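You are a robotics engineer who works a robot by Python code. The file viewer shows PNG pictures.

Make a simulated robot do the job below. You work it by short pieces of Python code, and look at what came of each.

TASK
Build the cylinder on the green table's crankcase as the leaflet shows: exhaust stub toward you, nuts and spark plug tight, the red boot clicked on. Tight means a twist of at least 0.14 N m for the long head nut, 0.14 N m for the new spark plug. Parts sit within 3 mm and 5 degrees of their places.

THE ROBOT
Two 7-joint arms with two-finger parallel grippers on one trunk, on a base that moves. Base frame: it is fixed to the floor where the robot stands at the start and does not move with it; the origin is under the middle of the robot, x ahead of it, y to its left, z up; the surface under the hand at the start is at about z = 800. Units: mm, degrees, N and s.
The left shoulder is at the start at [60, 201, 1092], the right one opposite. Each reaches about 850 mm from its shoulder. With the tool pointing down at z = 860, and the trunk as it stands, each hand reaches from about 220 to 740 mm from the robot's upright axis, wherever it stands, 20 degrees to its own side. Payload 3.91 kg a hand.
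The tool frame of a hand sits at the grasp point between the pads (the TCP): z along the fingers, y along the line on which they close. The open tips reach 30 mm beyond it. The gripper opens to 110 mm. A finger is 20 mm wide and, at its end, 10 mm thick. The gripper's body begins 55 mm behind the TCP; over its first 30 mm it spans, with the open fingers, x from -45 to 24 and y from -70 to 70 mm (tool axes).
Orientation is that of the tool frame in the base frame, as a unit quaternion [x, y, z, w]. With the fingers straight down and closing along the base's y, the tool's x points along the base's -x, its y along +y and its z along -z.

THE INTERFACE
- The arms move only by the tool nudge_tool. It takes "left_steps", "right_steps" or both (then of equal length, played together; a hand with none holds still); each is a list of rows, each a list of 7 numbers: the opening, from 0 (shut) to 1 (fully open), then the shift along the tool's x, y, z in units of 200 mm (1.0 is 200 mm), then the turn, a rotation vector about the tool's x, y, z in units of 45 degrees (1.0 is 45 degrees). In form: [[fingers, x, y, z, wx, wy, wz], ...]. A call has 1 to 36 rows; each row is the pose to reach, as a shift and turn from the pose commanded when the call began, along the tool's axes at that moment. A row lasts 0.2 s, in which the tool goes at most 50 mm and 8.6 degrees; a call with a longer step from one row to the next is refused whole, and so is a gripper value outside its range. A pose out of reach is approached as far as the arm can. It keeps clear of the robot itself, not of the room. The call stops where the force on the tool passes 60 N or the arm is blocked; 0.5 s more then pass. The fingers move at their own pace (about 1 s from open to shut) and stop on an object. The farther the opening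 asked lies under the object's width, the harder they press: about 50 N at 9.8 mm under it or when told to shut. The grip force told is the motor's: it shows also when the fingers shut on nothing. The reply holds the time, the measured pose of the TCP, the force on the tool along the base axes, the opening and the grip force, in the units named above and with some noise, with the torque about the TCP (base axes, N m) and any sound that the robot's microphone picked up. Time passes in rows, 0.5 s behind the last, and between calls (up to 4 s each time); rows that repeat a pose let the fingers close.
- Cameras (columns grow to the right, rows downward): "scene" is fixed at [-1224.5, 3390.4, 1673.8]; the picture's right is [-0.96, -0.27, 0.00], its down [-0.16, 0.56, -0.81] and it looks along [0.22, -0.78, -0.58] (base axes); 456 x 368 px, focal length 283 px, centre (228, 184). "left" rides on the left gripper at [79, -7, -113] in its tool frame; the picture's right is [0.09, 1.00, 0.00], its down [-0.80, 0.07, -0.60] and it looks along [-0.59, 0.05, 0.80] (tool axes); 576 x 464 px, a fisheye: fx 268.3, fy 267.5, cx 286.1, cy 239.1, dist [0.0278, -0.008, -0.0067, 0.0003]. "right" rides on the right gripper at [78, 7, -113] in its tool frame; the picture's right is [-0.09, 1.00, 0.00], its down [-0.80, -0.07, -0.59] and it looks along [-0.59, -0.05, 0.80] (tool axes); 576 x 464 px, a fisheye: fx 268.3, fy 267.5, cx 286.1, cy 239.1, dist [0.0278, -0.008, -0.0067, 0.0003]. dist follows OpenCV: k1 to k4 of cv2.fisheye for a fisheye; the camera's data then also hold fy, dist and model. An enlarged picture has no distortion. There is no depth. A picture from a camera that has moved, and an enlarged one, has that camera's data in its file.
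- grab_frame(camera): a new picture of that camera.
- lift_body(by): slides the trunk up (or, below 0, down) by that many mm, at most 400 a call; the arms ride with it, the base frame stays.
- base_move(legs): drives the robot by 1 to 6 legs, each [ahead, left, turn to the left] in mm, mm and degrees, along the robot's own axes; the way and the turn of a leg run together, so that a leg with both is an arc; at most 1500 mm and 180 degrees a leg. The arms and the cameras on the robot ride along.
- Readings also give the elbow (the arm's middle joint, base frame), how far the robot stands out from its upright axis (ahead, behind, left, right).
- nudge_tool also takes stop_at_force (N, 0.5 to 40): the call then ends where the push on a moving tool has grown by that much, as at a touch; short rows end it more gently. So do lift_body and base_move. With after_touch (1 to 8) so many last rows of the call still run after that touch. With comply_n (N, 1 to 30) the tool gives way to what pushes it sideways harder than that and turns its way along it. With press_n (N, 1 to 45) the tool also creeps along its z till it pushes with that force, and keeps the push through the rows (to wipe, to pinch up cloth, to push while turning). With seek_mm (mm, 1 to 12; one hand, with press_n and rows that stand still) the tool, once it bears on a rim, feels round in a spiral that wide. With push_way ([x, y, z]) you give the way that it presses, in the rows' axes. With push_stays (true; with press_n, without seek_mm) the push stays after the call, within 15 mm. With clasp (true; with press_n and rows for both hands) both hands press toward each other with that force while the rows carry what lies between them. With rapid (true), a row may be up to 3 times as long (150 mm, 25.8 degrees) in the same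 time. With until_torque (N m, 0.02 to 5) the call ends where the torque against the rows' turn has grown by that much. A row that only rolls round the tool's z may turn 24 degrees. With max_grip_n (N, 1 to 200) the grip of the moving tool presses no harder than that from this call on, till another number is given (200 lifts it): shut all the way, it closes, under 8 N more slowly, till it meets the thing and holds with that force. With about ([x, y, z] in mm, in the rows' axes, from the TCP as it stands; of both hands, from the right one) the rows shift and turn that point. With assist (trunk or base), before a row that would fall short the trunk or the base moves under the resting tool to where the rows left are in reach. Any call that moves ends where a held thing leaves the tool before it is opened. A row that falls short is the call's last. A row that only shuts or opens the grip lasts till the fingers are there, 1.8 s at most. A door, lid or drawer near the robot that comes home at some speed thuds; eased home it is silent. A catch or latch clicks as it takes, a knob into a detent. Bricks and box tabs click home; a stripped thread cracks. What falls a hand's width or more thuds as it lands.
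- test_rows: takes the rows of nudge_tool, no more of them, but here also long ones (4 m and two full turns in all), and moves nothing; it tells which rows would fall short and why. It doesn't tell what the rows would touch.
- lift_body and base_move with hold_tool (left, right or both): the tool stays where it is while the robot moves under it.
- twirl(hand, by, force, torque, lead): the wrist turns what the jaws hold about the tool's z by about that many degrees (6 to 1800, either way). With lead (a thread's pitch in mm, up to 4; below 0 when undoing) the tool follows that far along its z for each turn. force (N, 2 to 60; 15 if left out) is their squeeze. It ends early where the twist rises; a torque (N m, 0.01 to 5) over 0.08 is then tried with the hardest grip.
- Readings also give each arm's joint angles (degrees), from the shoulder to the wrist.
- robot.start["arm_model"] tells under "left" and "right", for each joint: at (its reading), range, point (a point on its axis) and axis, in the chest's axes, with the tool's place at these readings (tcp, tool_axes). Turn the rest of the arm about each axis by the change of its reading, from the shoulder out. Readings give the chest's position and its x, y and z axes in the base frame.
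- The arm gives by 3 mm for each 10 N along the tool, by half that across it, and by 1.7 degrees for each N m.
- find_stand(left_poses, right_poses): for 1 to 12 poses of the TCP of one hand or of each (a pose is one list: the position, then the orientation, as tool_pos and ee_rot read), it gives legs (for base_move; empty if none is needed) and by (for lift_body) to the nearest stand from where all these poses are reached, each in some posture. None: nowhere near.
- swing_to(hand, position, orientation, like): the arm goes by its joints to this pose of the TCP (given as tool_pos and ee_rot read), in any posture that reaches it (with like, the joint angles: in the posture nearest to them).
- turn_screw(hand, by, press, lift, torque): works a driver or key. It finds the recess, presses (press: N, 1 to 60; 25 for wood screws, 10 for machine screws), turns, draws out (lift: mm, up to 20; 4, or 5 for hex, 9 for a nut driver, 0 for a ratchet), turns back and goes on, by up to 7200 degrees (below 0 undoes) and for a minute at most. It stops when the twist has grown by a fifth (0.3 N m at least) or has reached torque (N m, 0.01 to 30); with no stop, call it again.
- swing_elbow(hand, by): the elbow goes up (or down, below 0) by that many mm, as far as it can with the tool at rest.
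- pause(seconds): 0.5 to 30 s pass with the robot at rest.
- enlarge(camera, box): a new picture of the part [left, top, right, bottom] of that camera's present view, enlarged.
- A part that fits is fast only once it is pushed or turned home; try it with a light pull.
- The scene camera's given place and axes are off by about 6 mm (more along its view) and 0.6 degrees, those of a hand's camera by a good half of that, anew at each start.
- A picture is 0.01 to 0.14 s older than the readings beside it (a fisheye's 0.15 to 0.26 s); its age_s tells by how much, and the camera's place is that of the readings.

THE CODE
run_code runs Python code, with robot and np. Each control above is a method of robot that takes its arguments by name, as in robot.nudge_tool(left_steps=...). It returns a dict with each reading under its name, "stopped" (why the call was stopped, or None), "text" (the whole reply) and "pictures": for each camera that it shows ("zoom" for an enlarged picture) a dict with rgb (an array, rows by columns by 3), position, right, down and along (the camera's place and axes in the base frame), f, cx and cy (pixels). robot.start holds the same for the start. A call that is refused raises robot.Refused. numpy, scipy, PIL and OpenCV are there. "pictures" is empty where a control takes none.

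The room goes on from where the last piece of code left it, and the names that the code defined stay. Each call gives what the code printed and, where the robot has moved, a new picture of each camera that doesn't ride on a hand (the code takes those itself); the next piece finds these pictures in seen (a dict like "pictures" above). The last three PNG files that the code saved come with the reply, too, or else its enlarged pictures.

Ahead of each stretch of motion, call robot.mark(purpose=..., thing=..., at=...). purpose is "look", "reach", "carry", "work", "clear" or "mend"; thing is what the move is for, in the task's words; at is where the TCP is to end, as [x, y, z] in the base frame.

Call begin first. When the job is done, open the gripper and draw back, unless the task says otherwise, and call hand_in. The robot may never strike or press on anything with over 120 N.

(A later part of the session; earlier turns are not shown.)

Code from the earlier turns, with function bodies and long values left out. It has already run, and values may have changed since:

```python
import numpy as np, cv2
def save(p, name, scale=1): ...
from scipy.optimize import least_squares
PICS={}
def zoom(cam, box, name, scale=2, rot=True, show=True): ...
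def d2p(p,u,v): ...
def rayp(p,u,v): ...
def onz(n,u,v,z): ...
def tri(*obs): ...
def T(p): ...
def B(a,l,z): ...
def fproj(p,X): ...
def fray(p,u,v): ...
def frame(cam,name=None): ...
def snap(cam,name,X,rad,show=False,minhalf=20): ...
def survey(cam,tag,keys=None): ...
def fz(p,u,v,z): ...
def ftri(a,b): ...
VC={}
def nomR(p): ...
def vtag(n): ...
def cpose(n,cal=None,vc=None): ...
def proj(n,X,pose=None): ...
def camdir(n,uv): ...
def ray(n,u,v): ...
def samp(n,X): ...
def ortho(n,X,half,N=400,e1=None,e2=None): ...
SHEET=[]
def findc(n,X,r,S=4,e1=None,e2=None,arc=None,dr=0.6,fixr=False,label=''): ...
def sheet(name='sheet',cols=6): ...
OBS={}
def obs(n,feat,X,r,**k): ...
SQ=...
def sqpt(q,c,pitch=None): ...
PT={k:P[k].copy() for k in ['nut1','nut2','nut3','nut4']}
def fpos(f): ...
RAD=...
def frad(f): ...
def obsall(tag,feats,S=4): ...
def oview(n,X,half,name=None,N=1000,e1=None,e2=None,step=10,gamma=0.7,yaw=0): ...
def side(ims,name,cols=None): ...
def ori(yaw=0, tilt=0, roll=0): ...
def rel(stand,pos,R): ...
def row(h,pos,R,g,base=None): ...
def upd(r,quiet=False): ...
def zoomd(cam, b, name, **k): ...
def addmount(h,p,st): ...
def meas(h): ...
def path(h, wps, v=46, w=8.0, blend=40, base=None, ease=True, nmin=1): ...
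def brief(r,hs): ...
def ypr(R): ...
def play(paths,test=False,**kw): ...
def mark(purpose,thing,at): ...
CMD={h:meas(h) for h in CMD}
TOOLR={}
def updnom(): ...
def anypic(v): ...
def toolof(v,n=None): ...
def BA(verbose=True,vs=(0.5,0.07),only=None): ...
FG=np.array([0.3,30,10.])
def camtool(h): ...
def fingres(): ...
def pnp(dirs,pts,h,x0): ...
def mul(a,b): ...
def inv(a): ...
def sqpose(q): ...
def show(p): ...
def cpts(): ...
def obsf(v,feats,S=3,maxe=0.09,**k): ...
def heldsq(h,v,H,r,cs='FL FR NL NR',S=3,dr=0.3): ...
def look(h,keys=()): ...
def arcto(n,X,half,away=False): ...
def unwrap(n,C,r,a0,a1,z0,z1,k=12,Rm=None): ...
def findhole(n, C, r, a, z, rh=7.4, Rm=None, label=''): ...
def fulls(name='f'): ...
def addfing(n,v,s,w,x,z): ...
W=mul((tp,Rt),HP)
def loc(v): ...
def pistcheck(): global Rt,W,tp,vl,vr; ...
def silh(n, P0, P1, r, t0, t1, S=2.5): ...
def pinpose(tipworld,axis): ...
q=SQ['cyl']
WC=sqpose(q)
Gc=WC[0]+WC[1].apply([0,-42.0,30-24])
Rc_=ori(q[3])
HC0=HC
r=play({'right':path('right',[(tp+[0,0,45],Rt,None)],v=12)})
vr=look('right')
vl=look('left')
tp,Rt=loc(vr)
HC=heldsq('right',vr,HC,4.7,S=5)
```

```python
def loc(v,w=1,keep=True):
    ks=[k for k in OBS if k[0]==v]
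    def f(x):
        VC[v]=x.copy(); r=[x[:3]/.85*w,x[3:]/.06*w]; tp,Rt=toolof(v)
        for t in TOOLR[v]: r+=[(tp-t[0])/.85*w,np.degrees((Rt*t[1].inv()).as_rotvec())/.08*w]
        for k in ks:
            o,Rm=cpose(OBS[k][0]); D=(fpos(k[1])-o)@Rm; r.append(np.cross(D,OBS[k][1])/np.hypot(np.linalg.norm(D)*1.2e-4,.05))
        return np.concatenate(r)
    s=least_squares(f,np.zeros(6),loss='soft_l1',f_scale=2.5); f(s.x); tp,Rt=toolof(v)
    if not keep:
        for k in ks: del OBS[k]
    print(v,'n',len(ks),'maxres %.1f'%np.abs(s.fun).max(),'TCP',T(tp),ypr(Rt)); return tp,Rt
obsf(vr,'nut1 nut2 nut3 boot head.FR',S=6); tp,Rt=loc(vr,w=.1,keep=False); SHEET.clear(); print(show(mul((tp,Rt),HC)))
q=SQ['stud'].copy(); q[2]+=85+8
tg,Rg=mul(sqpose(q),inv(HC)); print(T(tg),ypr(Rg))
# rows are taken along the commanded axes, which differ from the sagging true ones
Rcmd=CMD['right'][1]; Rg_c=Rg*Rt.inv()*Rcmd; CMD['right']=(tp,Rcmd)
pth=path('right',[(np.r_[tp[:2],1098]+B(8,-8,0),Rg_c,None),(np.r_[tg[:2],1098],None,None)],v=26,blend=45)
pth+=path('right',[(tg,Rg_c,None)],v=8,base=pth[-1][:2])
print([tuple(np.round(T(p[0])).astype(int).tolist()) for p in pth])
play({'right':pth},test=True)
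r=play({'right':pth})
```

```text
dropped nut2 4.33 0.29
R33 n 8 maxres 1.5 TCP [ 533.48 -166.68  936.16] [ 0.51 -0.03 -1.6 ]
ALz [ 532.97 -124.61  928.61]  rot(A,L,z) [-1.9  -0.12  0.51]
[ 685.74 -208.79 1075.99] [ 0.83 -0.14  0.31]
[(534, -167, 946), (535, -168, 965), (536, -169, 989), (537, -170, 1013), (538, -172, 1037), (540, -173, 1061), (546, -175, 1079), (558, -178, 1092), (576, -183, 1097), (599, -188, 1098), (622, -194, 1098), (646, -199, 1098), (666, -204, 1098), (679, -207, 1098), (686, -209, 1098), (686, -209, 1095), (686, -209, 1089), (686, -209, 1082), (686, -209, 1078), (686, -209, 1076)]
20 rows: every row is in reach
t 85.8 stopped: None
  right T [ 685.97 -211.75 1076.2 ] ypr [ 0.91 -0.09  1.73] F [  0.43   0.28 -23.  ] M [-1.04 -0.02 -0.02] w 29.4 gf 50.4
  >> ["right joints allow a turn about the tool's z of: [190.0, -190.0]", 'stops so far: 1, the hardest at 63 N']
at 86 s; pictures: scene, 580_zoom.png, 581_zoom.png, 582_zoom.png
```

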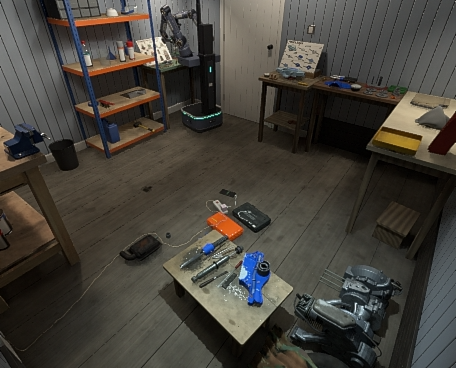

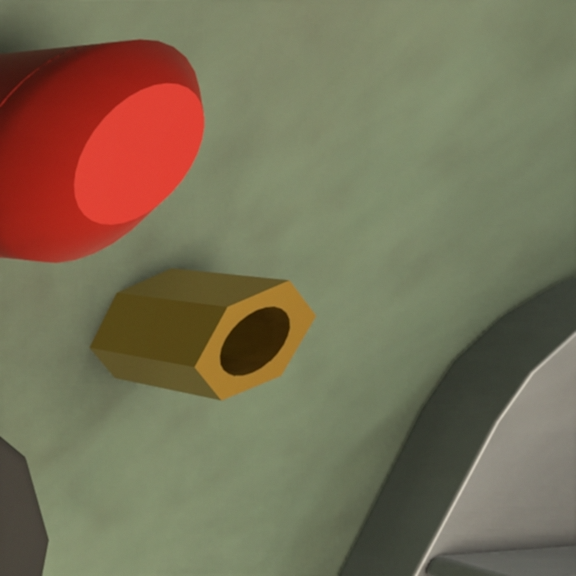

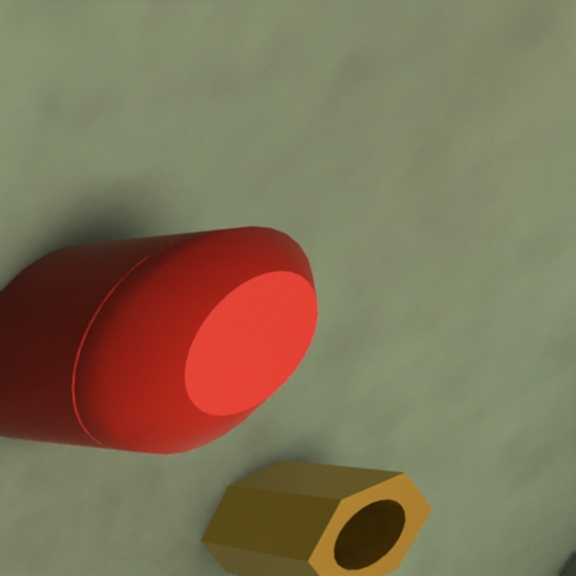

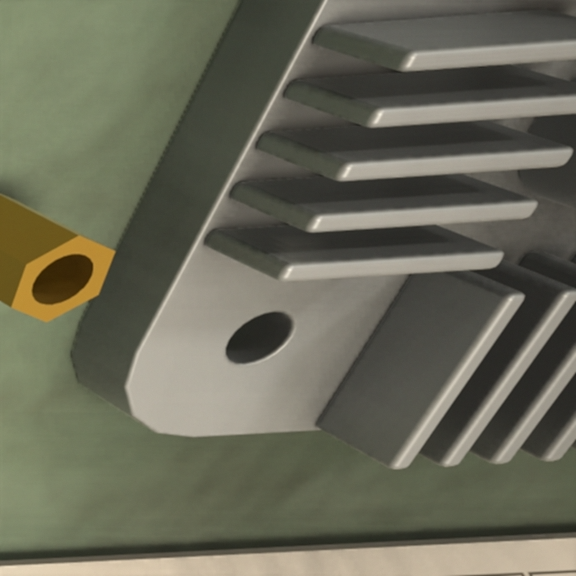

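```python
def cylcheck(feats='shaft hub plug knob boot nut2 nut3 nut4',S=9,zc=985):
    global vr,vl,tp,Rt,HC,W
    vr=look('right'); vl=look('left'); fulls()
    obsf(vr,feats,S=S); loc(vr,w=.1,keep=False); SHEET.clear(); obsf(vr,feats,S=2); tp,Rt=loc(vr,w=.1,keep=False)
    HC=heldsq('right',vr,HC,4.7,S=3); W=mul((tp,Rt),HC); print('top',show(W),'bottom',T(W[0]+W[1].apply([0,0,-85])),'studs',SQ['stud']); sheet('s1')
    snap('left',vl+'_c',B(685,-166,zc),75,show=True)
cylcheck()
```

```text
out of view hub
out of view plug
out of view knob
out of view boot
out of view nut3
out of view nut4
R35 n 2 maxres 0.2 TCP [ 685.27 -209.77 1075.69] [ 0.87 -0.08  1.78]
out of view hub
out of view plug
out of view knob
out of view boot
out of view nut3
out of view nut4
R35 n 2 maxres 0.2 TCP [ 685.27 -209.77 1075.68] [ 0.87 -0.08  1.78]
held: err 0.01 [ 0.11 42.26  6.45]
top ALz [ 684.51 -167.33 1070.55]  rot(A,L,z) [ 1.38 -0.04  0.83] bottom [ 684.55 -165.28  985.57] studs [ 684.98 -166.5   976.84    0.82]
at 86 s; pictures: f.png, s1.png, L36_c.png
```

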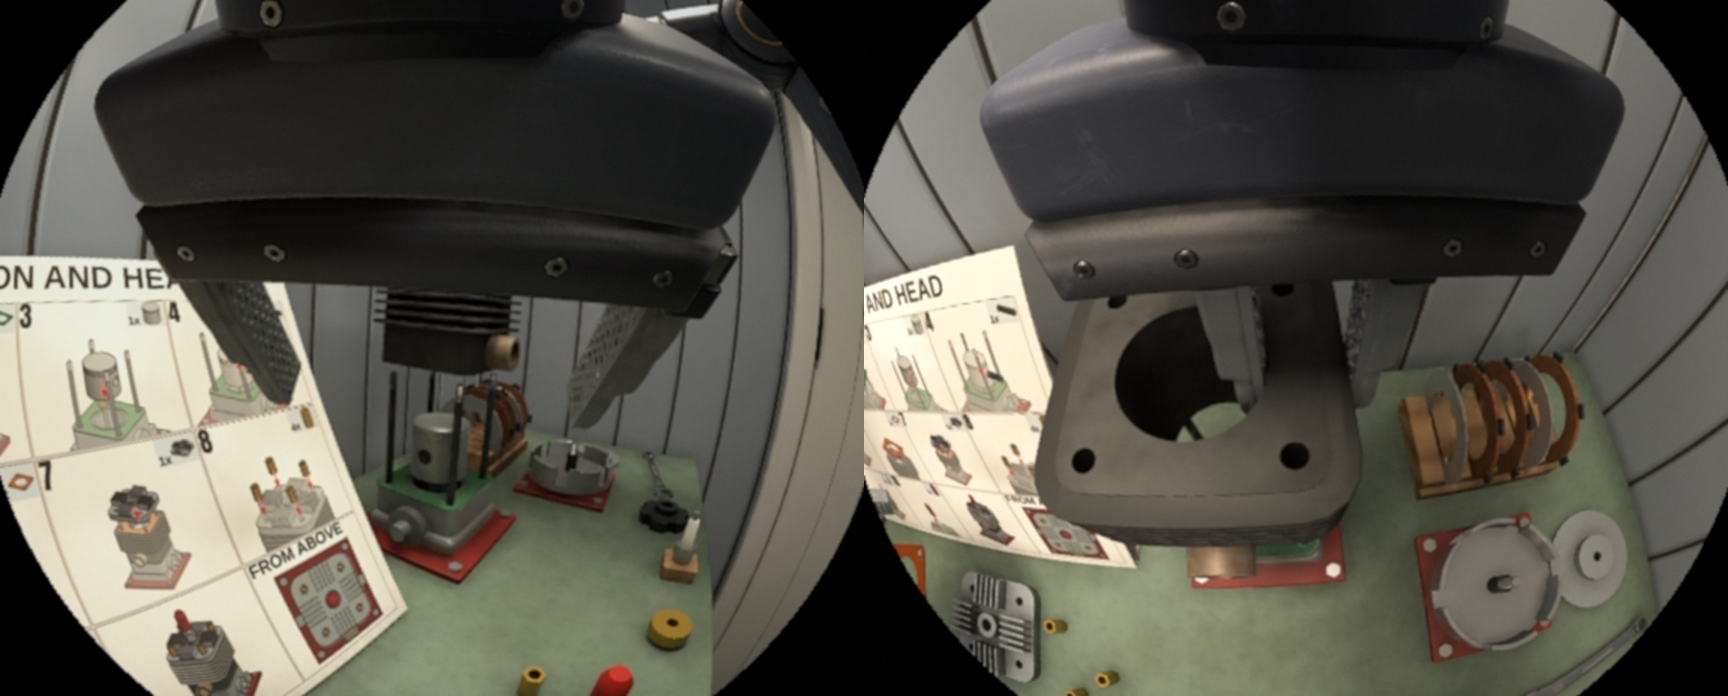

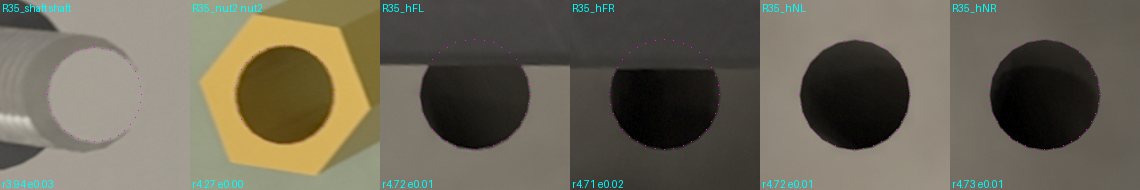

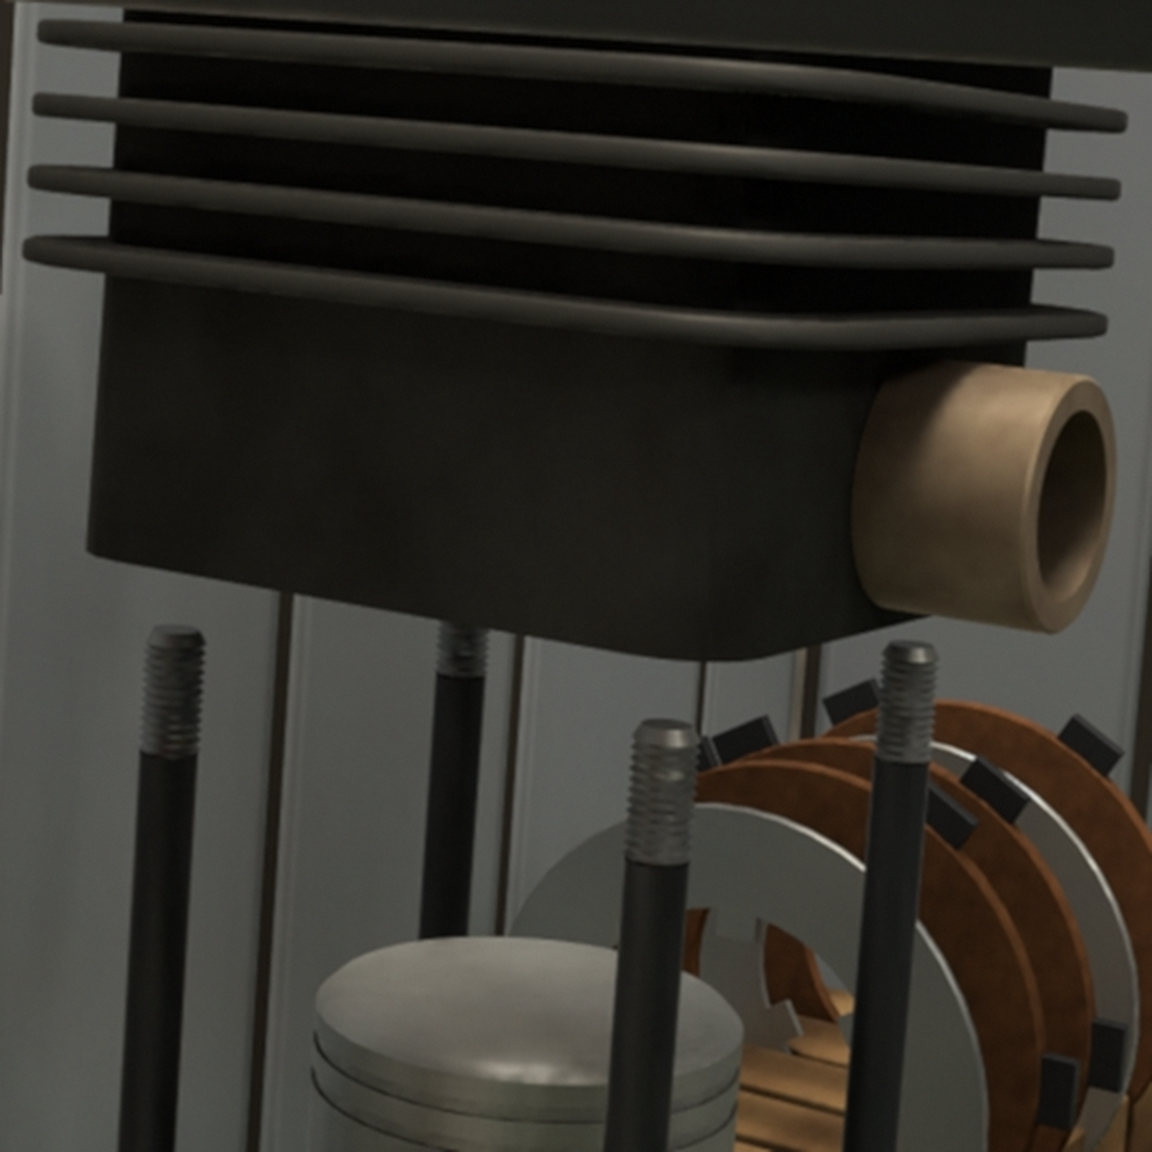

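```python
obsf(vr,'shaft nut2 nut1 head.FR head.NR',S=2); tp,Rt=loc(vr,w=.5,keep=False); SHEET.clear(); print(show(mul((tp,Rt),HC)))
q=SQ['stud'].copy(); q[2]+=85+3; q[1]+=0.1
tg,Rg=mul(sqpose(q),inv(HC)); print(T(tg),ypr(Rg)); CMD['right']=(tp,Rt)
r=play({'right':path('right',[(tg,Rg,None)],v=3)})
```

```text
R35 n 5 maxres 1.3 TCP [ 685.35 -209.59 1075.63] [ 0.88 -0.11  1.75]
ALz [ 684.58 -167.15 1070.47]  rot(A,L,z) [ 1.35 -0.01  0.84]
[ 685.74 -208.7  1071.  ] [ 0.86 -0.13  0.4 ]
t 87.3 stopped: None
  right T [ 686.59 -209.02 1070.7 ] ypr [ 1.02 -0.22  0.54] F [ -0.37   0.39 -23.5 ] M [-1.02 -0.   -0.03] w 29.4 gf 50.1
  >> ["right joints allow a turn about the tool's z of: [190.0, -190.0]", 'stops so far: 1, the hardest at 63 N']
at 87 s; pictures: scene, 595_zoom.png, 596_zoom.png, 597_zoom.png
```

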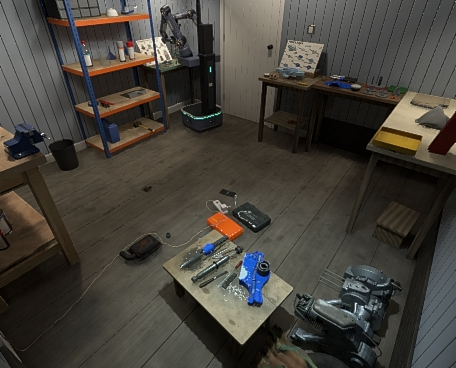

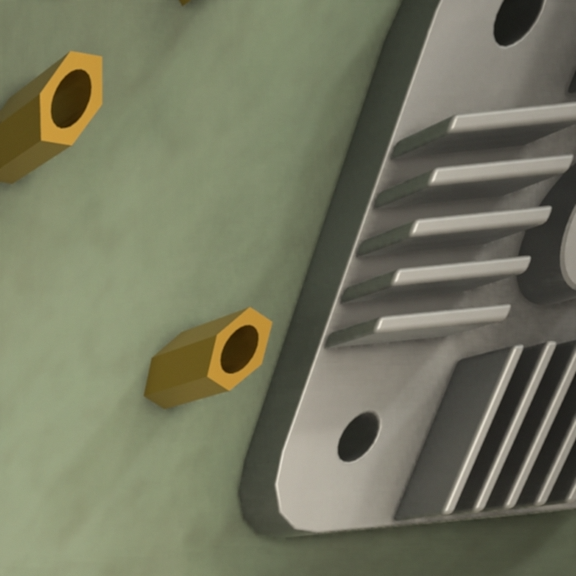

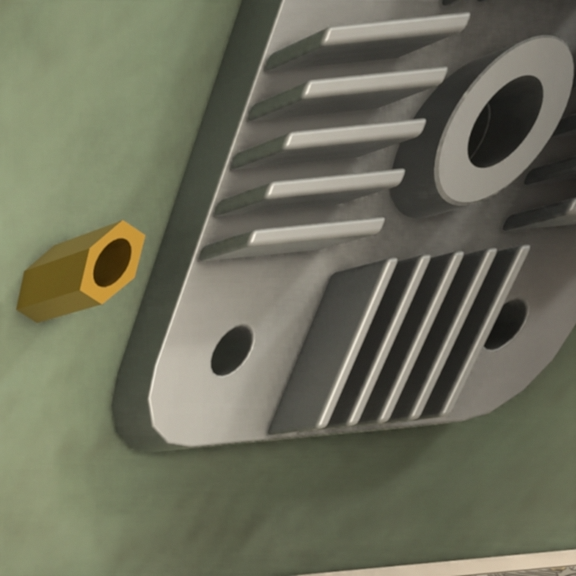

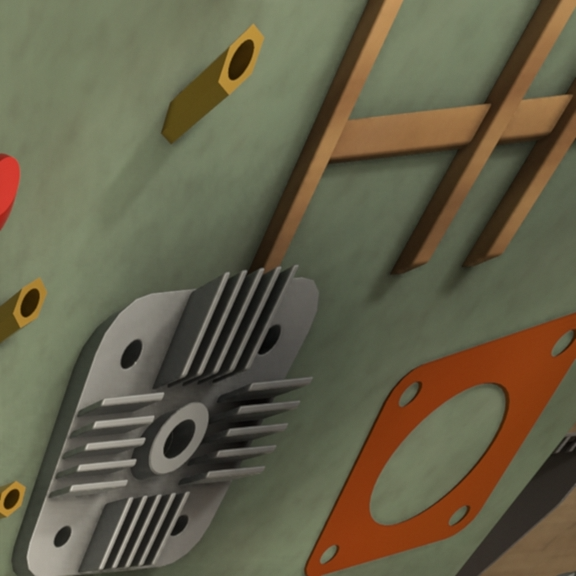

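```python
cylcheck('shaft nut2 nut1 head.FR head.NR',S=5)
```

```text
R37 n 5 maxres 0.4 TCP [ 686.34 -208.31 1071.59] [ 0.84 -0.12  0.57]
R37 n 5 maxres 0.4 TCP [ 686.31 -208.29 1071.61] [ 0.84 -0.12  0.57]
held: err 0.01 [ 0.1  42.26  6.44]
top ALz [ 685.57 -165.97 1065.59]  rot(A,L,z) [0.17 0.04 0.79] bottom [ 685.52 -165.72  980.59] studs [ 684.98 -166.5   976.84    0.82]
at 87 s; pictures: f.png, s1.png, L38_c.png
```

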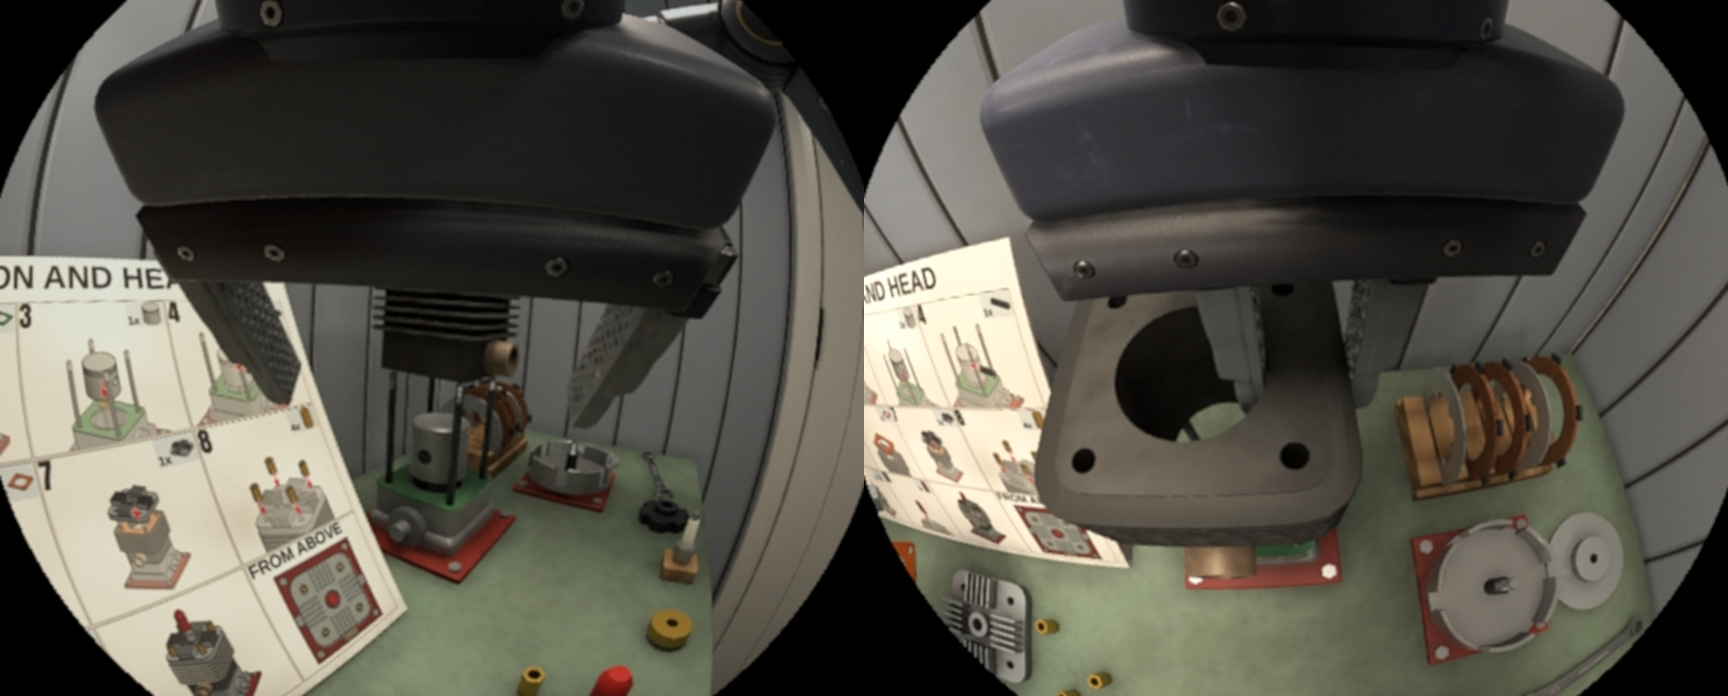

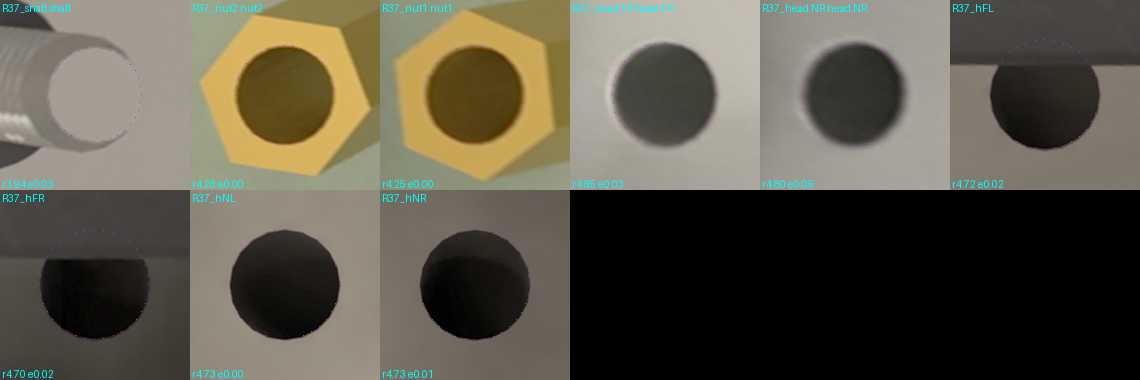

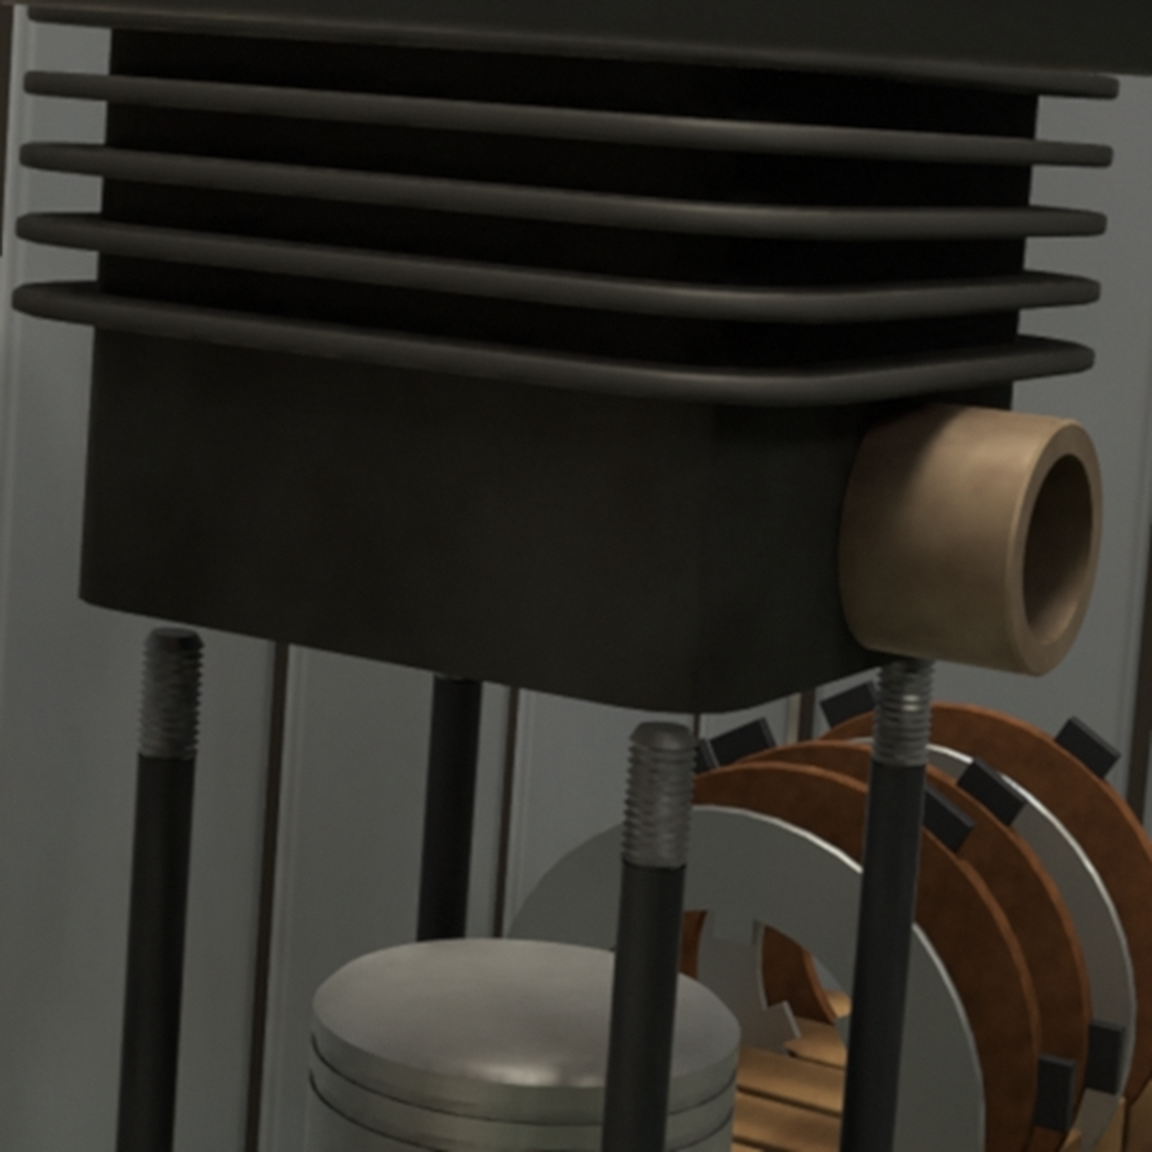

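```python
CMD['right']=(tp,Rt); p1=tp+B(-0.5,-0.45,0)
ds=[1.5,3.5,5.5,8,11]+list(np.arange(15,50,4.3))+[52,54,56,58.5]+list(np.arange(62,108,4.5))+[110,112.5,114.5,116.5,118.5,120]
print(len(ds))
r=play({'right':[(p1-[0,0,d],Rt,0.) for d in ds]},stop_at_force=12)
```

```text
35
t 95.0 stopped: stopped in row 35 (right hand): the force on the tool changed by as much as was asked; the commanded pose now lies on the row's line, as far along as the tool got
  right T [ 686.45 -209.18  958.3 ] ypr [1.02 0.04 1.06] F [  0.15   0.71 -21.2 ] M [-0.93 -0.04  0.  ] w 29.4 gf 50.2
  >> ["right joints allow a turn about the tool's z of: [200.0, -190.0]", 'stops so far: 1, the hardest at 63 N', "stopped in row 35 (right hand): the force on the tool changed by as much as was asked; the commanded pose now lies on the row's line, as far along as the tool got"]
at 95 s; pictures: scene
```

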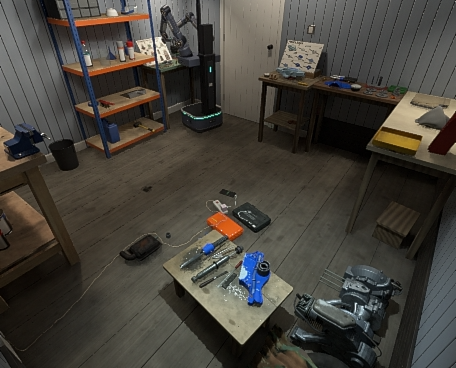

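```python
tp,Rt=CMD['right']
mark('clear','cylinder',tp+[0,0,80])
r=play({'right':[(tp,Rt,0.)]*2+[(tp,Rt,46/110)]},max_grip_n=9)
```

```text
t 96.0 stopped: None
  right T [ 685.44 -207.76  959.8 ] ypr [0.79 0.21 0.74] F [ 0.22 -0.56  1.9 ] M [ 0.03  0.01 -0.03] w 46.7 gf 0.1
  >> ["right joints allow a turn about the tool's z of: [200.0, -190.0]", 'stops so far: 1, the hardest at 63 N']
at 96 s; pictures: scene
```

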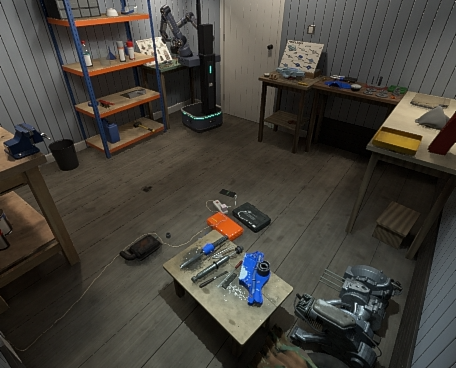

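```python
vr=look('right'); vl=look('left'); fulls()
obsf(vr,'shaft stud.NL stud.NR nut1',S=4); tp,Rt=loc(vr,w=.3,keep=False)
q=SQ['stud'].copy(); q[2]=946.8
Hs=heldsq('right',vr,mul(inv((tp,Rt)),sqpose(q)),4.7,cs='NL NR FR',S=3) if False else None
snap('left',vl+'_c',B(685,-166,905),90,show=True); sheet('s1')
```

```text
R39 n 4 maxres 0.7 TCP [ 685.73 -207.29  959.24] [0.81 0.18 0.57]
at 96 s; pictures: f.png, L40_c.png, s1.png
```

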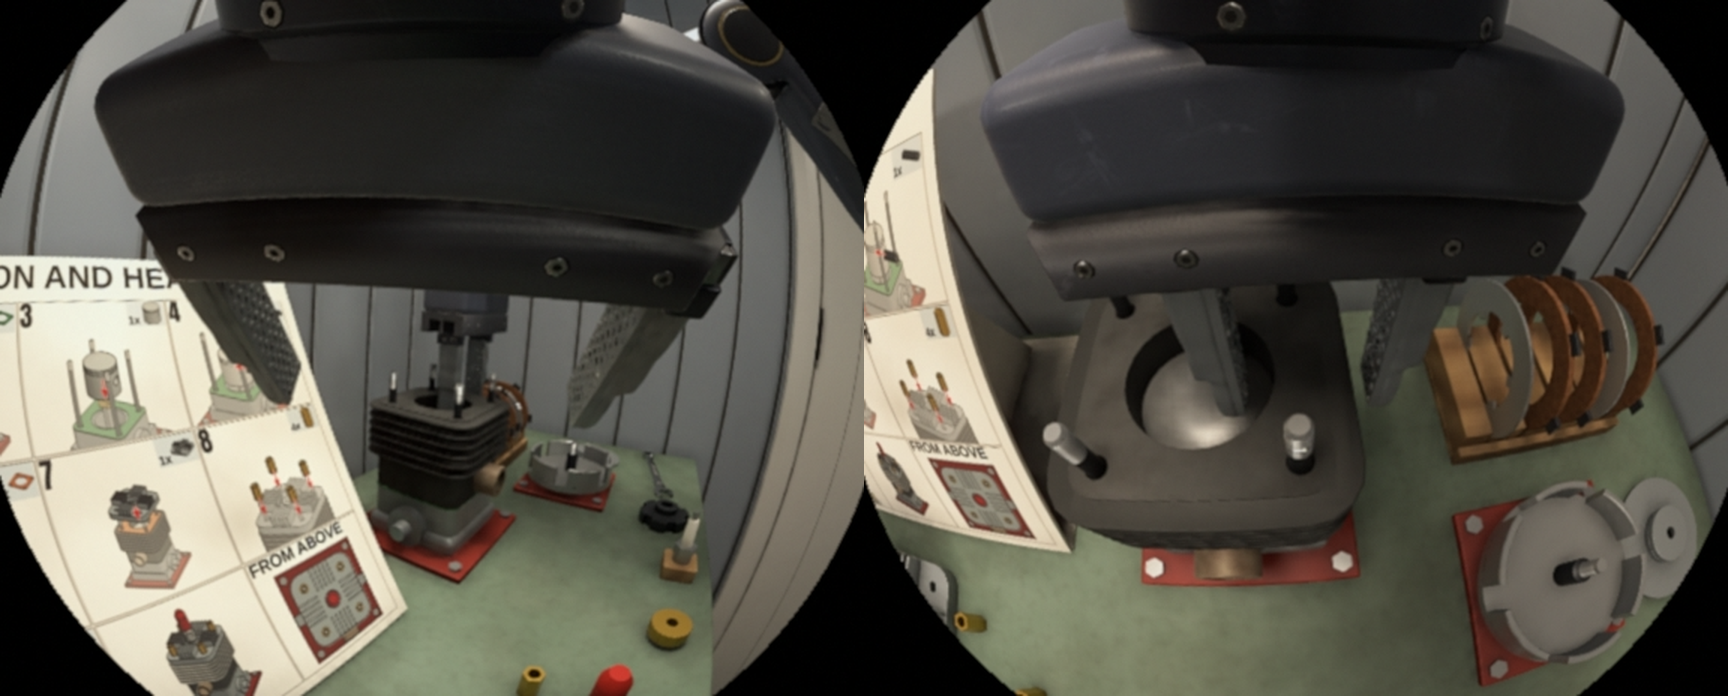

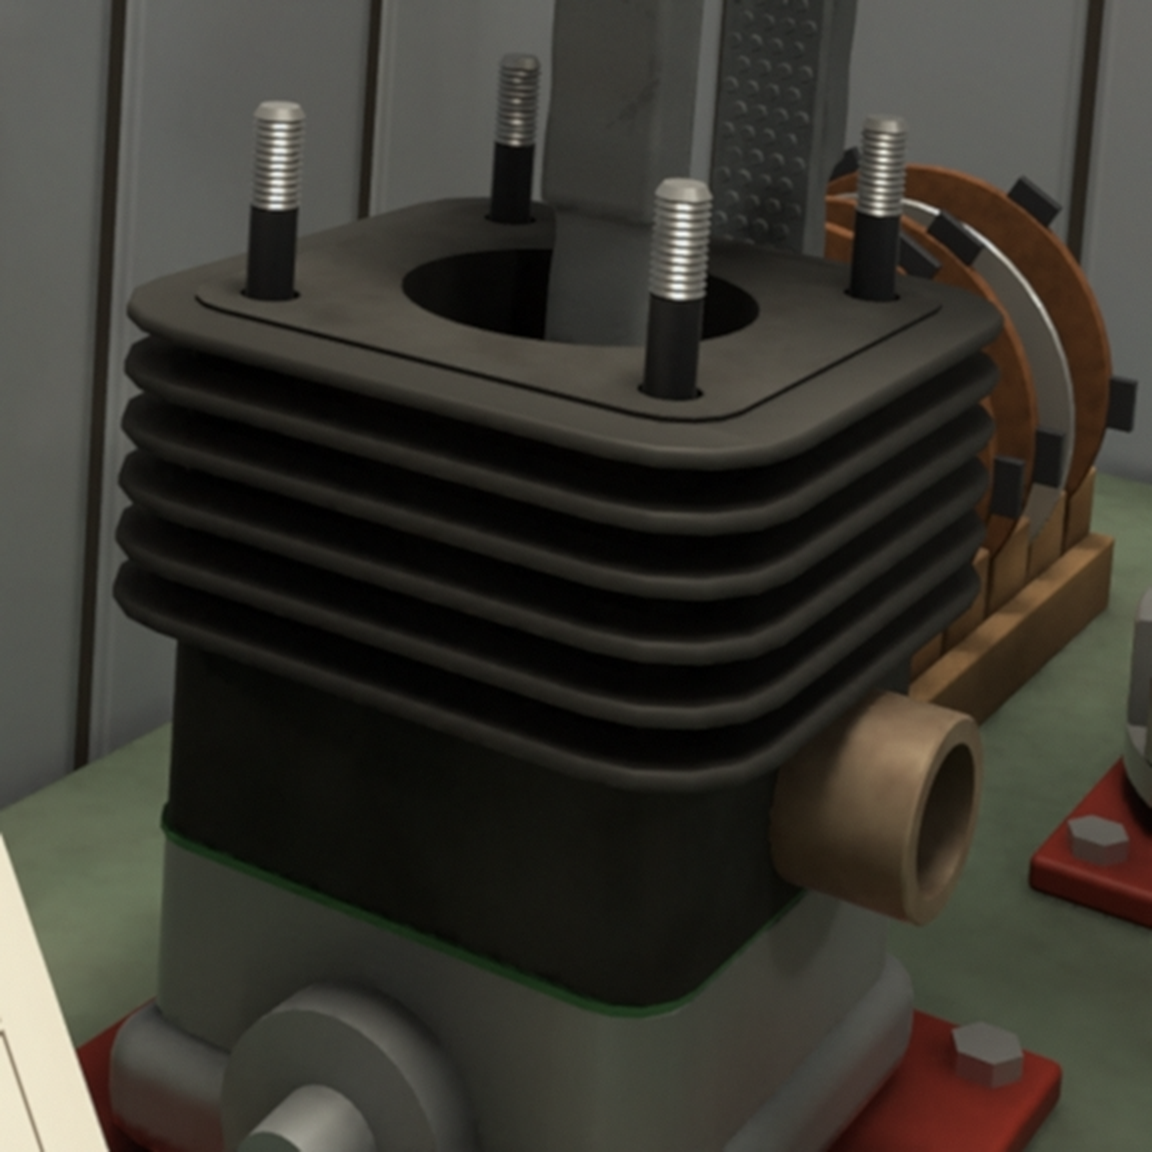

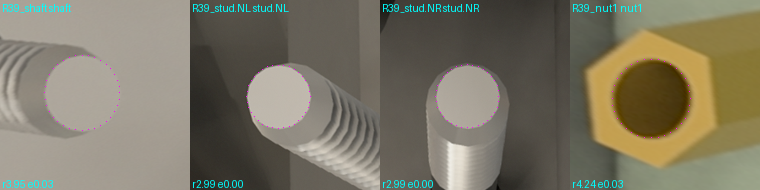

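```python
CMD['right']=(tp,Rt); obsf(vl,'nut2 boot plug knob hub shaft',S=5); CMD['left']=loc(vl); SHEET.clear()
RW=(B(525,-315,1040),ori(43,44))
pr_=path('right',[(tp+[0,0,22],None,None)],v=11,ease=False)
pr_+=path('right',[(tp+[0,0,90],None,None),(B(610,-275,1055),ori(20,20),70),(*RW,100)],v=38,blend=30,base=pr_[-1][:2])
q=SQ['orange']; Go=B(q[0],q[1],q[2]-1.5+30); Ro=ori(q[3])
pl_=path('left',[(B(535,230,975),ori(-10,12),None),(Go+[0,0,70],Ro,None),(Go+[0,0,22],Ro,None)],v=38,blend=40)
play({'left':pl_,'right':pr_},test=True)
mark('reach','orange head gasket',Go)
r=play({'left':pl_,'right':pr_}); print(T(r['left_elbow']),T(r['right_elbow']))
```

```text
dropped shaft 4.38 0.21
L40 n 5 maxres 1.6 TCP [ 563.48   54.17 1030.03] [-60.98  47.83  -0.17]
15 rows: every row is in reach
t 99.7 stopped: None
  left T [552.31 312.88 852.7 ] ypr [11.79  0.11  0.01] F [-1.02  0.13  0.  ] M [-0.02 -0.02  0.01] w 110.2 gf 0.1
  right T [ 523.81 -315.99 1038.7 ] ypr [43.01 43.95 -0.03] F [0.11 1.34 0.6 ] M [0.01 0.01 0.02] w 101.1 gf 0.0
  >> ["left joints allow a turn about the tool's z of: [210.0, -240.0]", "right joints allow a turn about the tool's z of: [290.0, -70.0]", 'stops so far: 1, the hardest at 63 N']
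[ 408.4   300.68 1337.2 ] [ 190.09 -374.13 1397.2 ]
at 100 s; pictures: scene, 626_zoom.png, 627_zoom.png, 628_zoom.png
```

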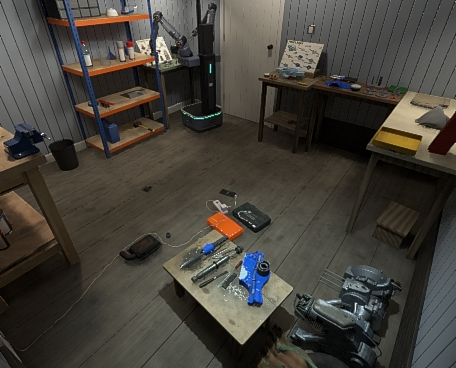

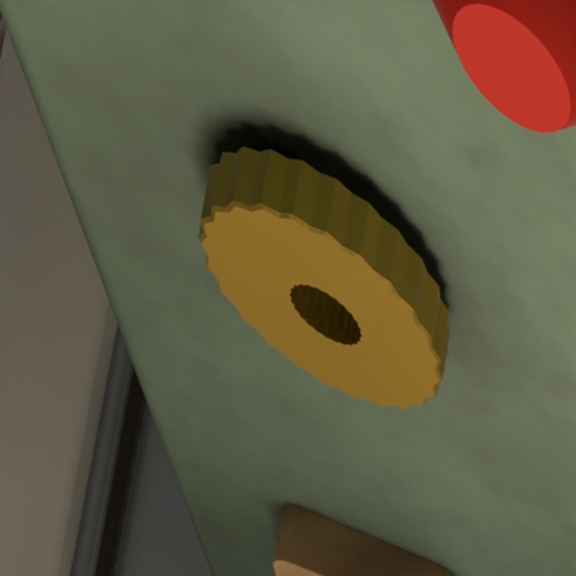

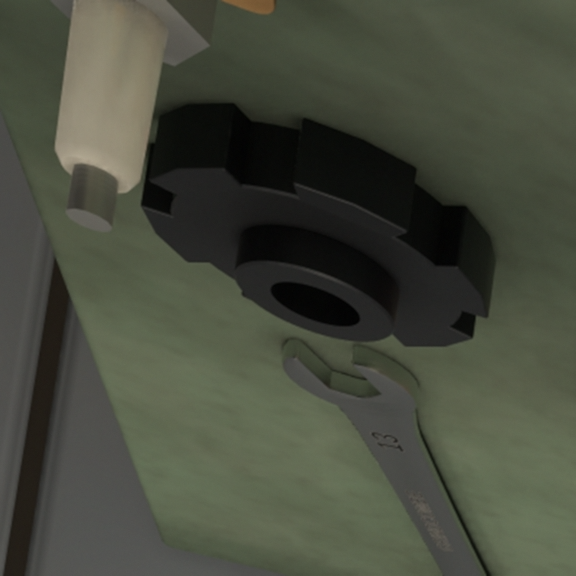

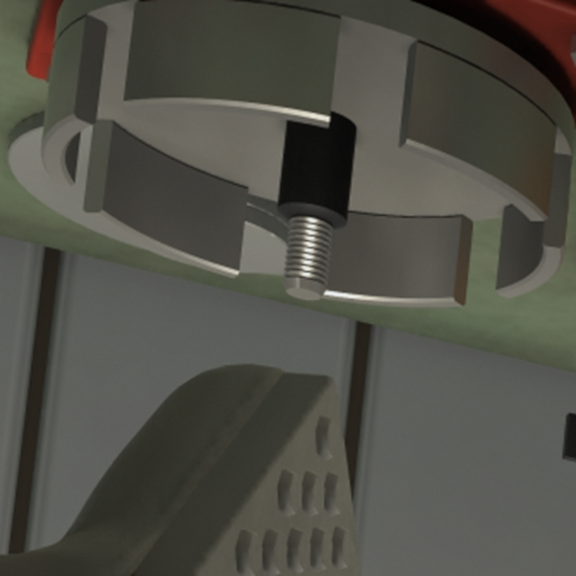

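```python
vr=look('right'); vl=look('left'); fulls()
obsf(vl,'orange.FL orange.FR orange.NL orange.NR head.NL head.FL',S=4); obsf(vr,'stud.NR stud.NL stud.FR stud.FL shaft knob plug boot nut1 nut2 nut3 nut4',S=5); sheet('s1'); BA(only=['orange','head','stud','nut1']); tp,Rt=toolof(vl); print(T(tp),ypr(Rt),FG)
```

```text
dropped stud.FL 3.06 0.09
rms 0.040 worst [(('R1', 'head.FR'), 0.14), (('R1', 'nut2'), 0.13), (('R1', 'nut3'), 0.12)] pitch 71.00 +-0.04
calL [-2.27  2.7   4.06 -0.02  0.09  0.07] [0.1  0.19 0.23 0.02 0.02 0.02]
calR [ 2.2   0.28 -0.22  0.03  0.29 -0.56] [0.08 0.18 0.25 0.02 0.02 0.02]
view corr rms [0.65 0.8  0.74 0.05 0.04 0.06]
head [540.35 123.43 814.14   0.81] [0.16 0.17 0.24 0.03]
orange [552.85 311.66 801.9   11.82] [0.2  0.25 0.25 0.03]
stud [ 684.95 -166.54  976.79    0.82] [0.14 0.13 0.23 0.03]
nut1 [558.85  41.34 824.34] [0.14 0.15 0.23]
[552.5  311.89 852.46] [11.77  0.16 -0.02] [ 0.89 29.35  9.86]
at 100 s; pictures: f.png, s1.png
```

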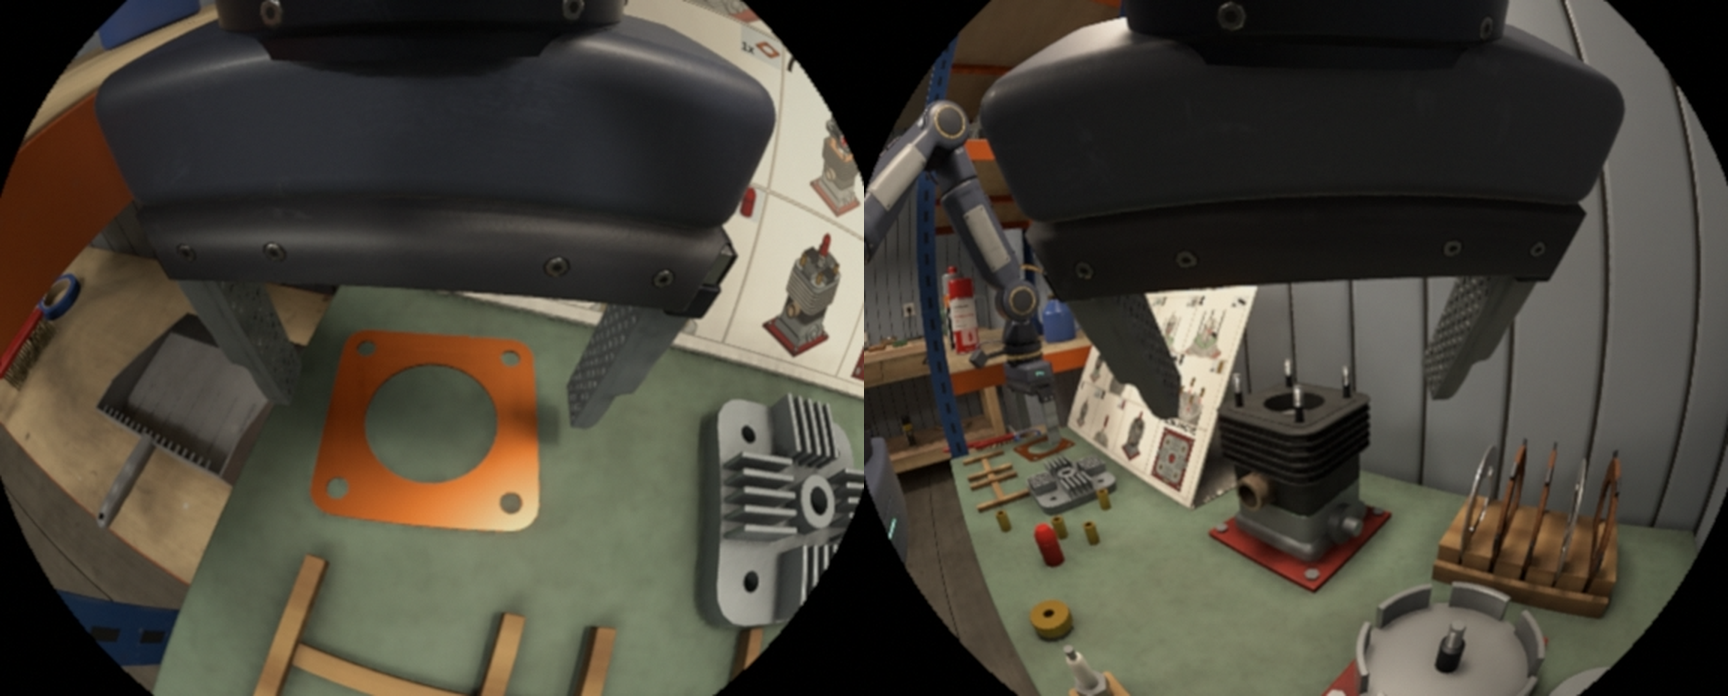

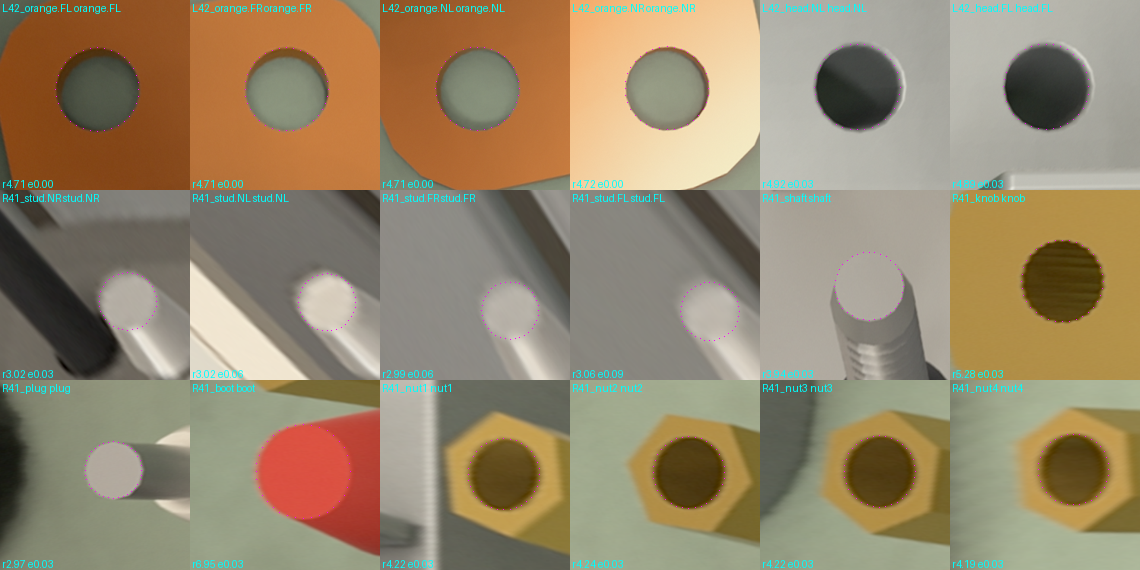

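```python
CMD['left']=(tp,Rt)
q=SQ['orange']; Go=B(q[0],q[1],q[2]-1.5+29.4); Ro=ori(q[3])
pth=path('left',[(Go+[0,0,4],Ro,104)],v=5,ease=False); g=104/110
pth+=[(Go+[0,0,d],Ro,g) for d in (1.5,-0.5,-2)]
r=play({'left':pth},stop_at_force=5)
if r['left_tool_pos'][2]<833:
    p0,R0=CMD['left']
    r=play({'left':[(p0,R0,g),(p0,R0,g),(p0,R0,0.)]},press_n=4,max_grip_n=20)
```

```text
t 101.7 stopped: stopped in row 7 (left hand): the force on the tool changed by as much as was asked; the commanded pose now lies on the row's line, as far along as the tool got
  left T [552.03 313.31 830.8 ] ypr [11.79 -0.    0.  ] F [-0.45  0.04  0.4 ] M [0.   0.   0.02] w 103.2 gf 0.0
  >> ["left joints allow a turn about the tool's z of: [210.0, -240.0]", 'stops so far: 1, the hardest at 63 N', "stopped in row 7 (left hand): the force on the tool changed by as much as was asked; the commanded pose now lies on the row's line, as far along as the tool got"]
t 103.8 stopped: None
  left T [553.22 311.42 829.5 ] ypr [11.79 -0.34 -0.03] F [ 1.11 -0.09 -0.3 ] M [ 0.06 -0.01 -0.01] w 93.1 gf 18.6
  >> ["left joints allow a turn about the tool's z of: [210.0, -240.0]", 'stops so far: 1, the hardest at 63 N']
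at 104 s; pictures: scene
```

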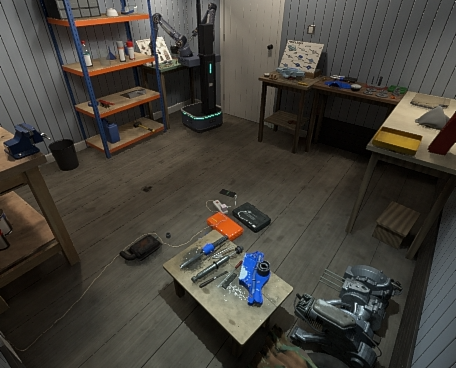

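```python
vl=look('left'); obsf(vl,'head.NL head.FL'); tp,Rt=loc(vl); SHEET.clear()
HO=heldsq('left',vl,mul(inv((tp,Rt)),sqpose(SQ['orange'])),4.72); print(show(mul((tp,Rt),HO))); SHEET.clear()
CMD['left']=(tp,Rt)
mark('carry','orange head gasket',B(685,-166.5,978))
r=play({'left':path('left',[(tp+[0,0,25],Rt,None)],v=10)})
vl=look('left'); HO2=heldsq('left',vl,HO,4.72); print(np.degrees((HO2[1]*HO[1].inv()).as_rotvec())); sheet('s1')
```

```text
L43 n 2 maxres 1.7 TCP [553.81 311.34 829.63] [11.8  -0.2  -0.04]
held: err 0.00 [ 0.05  0.   27.94]
ALz [553.67 311.29 801.69]  rot(A,L,z) [-0.01  0.06 11.79]
t 105.3 stopped: None
  left T [553.17 311.29 854.4 ] ypr [11.79 -0.34 -0.03] F [ 0.04 -0.09 -0.4 ] M [ 0.02 -0.03  0.01] w 93.1 gf 19.4
  >> ["left joints allow a turn about the tool's z of: [210.0, -240.0]", 'stops so far: 1, the hardest at 63 N']
held: err 0.01 [ 0.07 -0.   27.91]
[-0.01 -0.08 -0.01]
at 105 s; pictures: scene, s1.png
```

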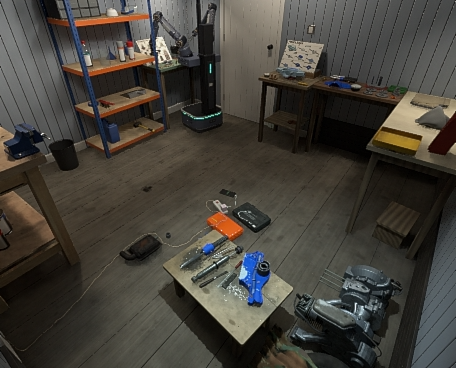

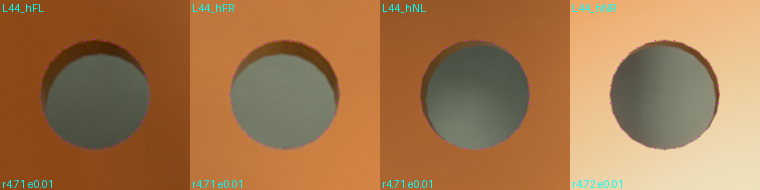

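```python
HO=HO2; q=SQ['stud'].copy(); q[2]+=7
tg,Rg=mul(sqpose(q),inv(HO)); print(T(tg),ypr(Rg))
pth=path('left',[(B(550,270,940),None,None),(B(590,-80,1040),Rg,None),(tg+[0,0,28],Rg,None)],v=40,blend=70)
pth+=path('left',[(tg,Rg,None)],v=12,base=pth[-1][:2])
play({'left':pth},test=True)
r=play({'left':pth})
```

```text
[ 685.13 -166.51 1011.7 ] [ 0.82 -0.21 -0.05]
22 rows: every row is in reach
t 110.8 stopped: None
  left T [ 684.56 -167.13 1010.7 ] ypr [ 1.02 -0.27  0.18] F [-0.57 -0.45 -0.6 ] M [-0.03  0.01  0.  ] w 93.1 gf 19.4
  >> ["left joints allow a turn about the tool's z of: [230.0, -150.0]", 'stops so far: 1, the hardest at 63 N']
at 111 s; pictures: scene
```

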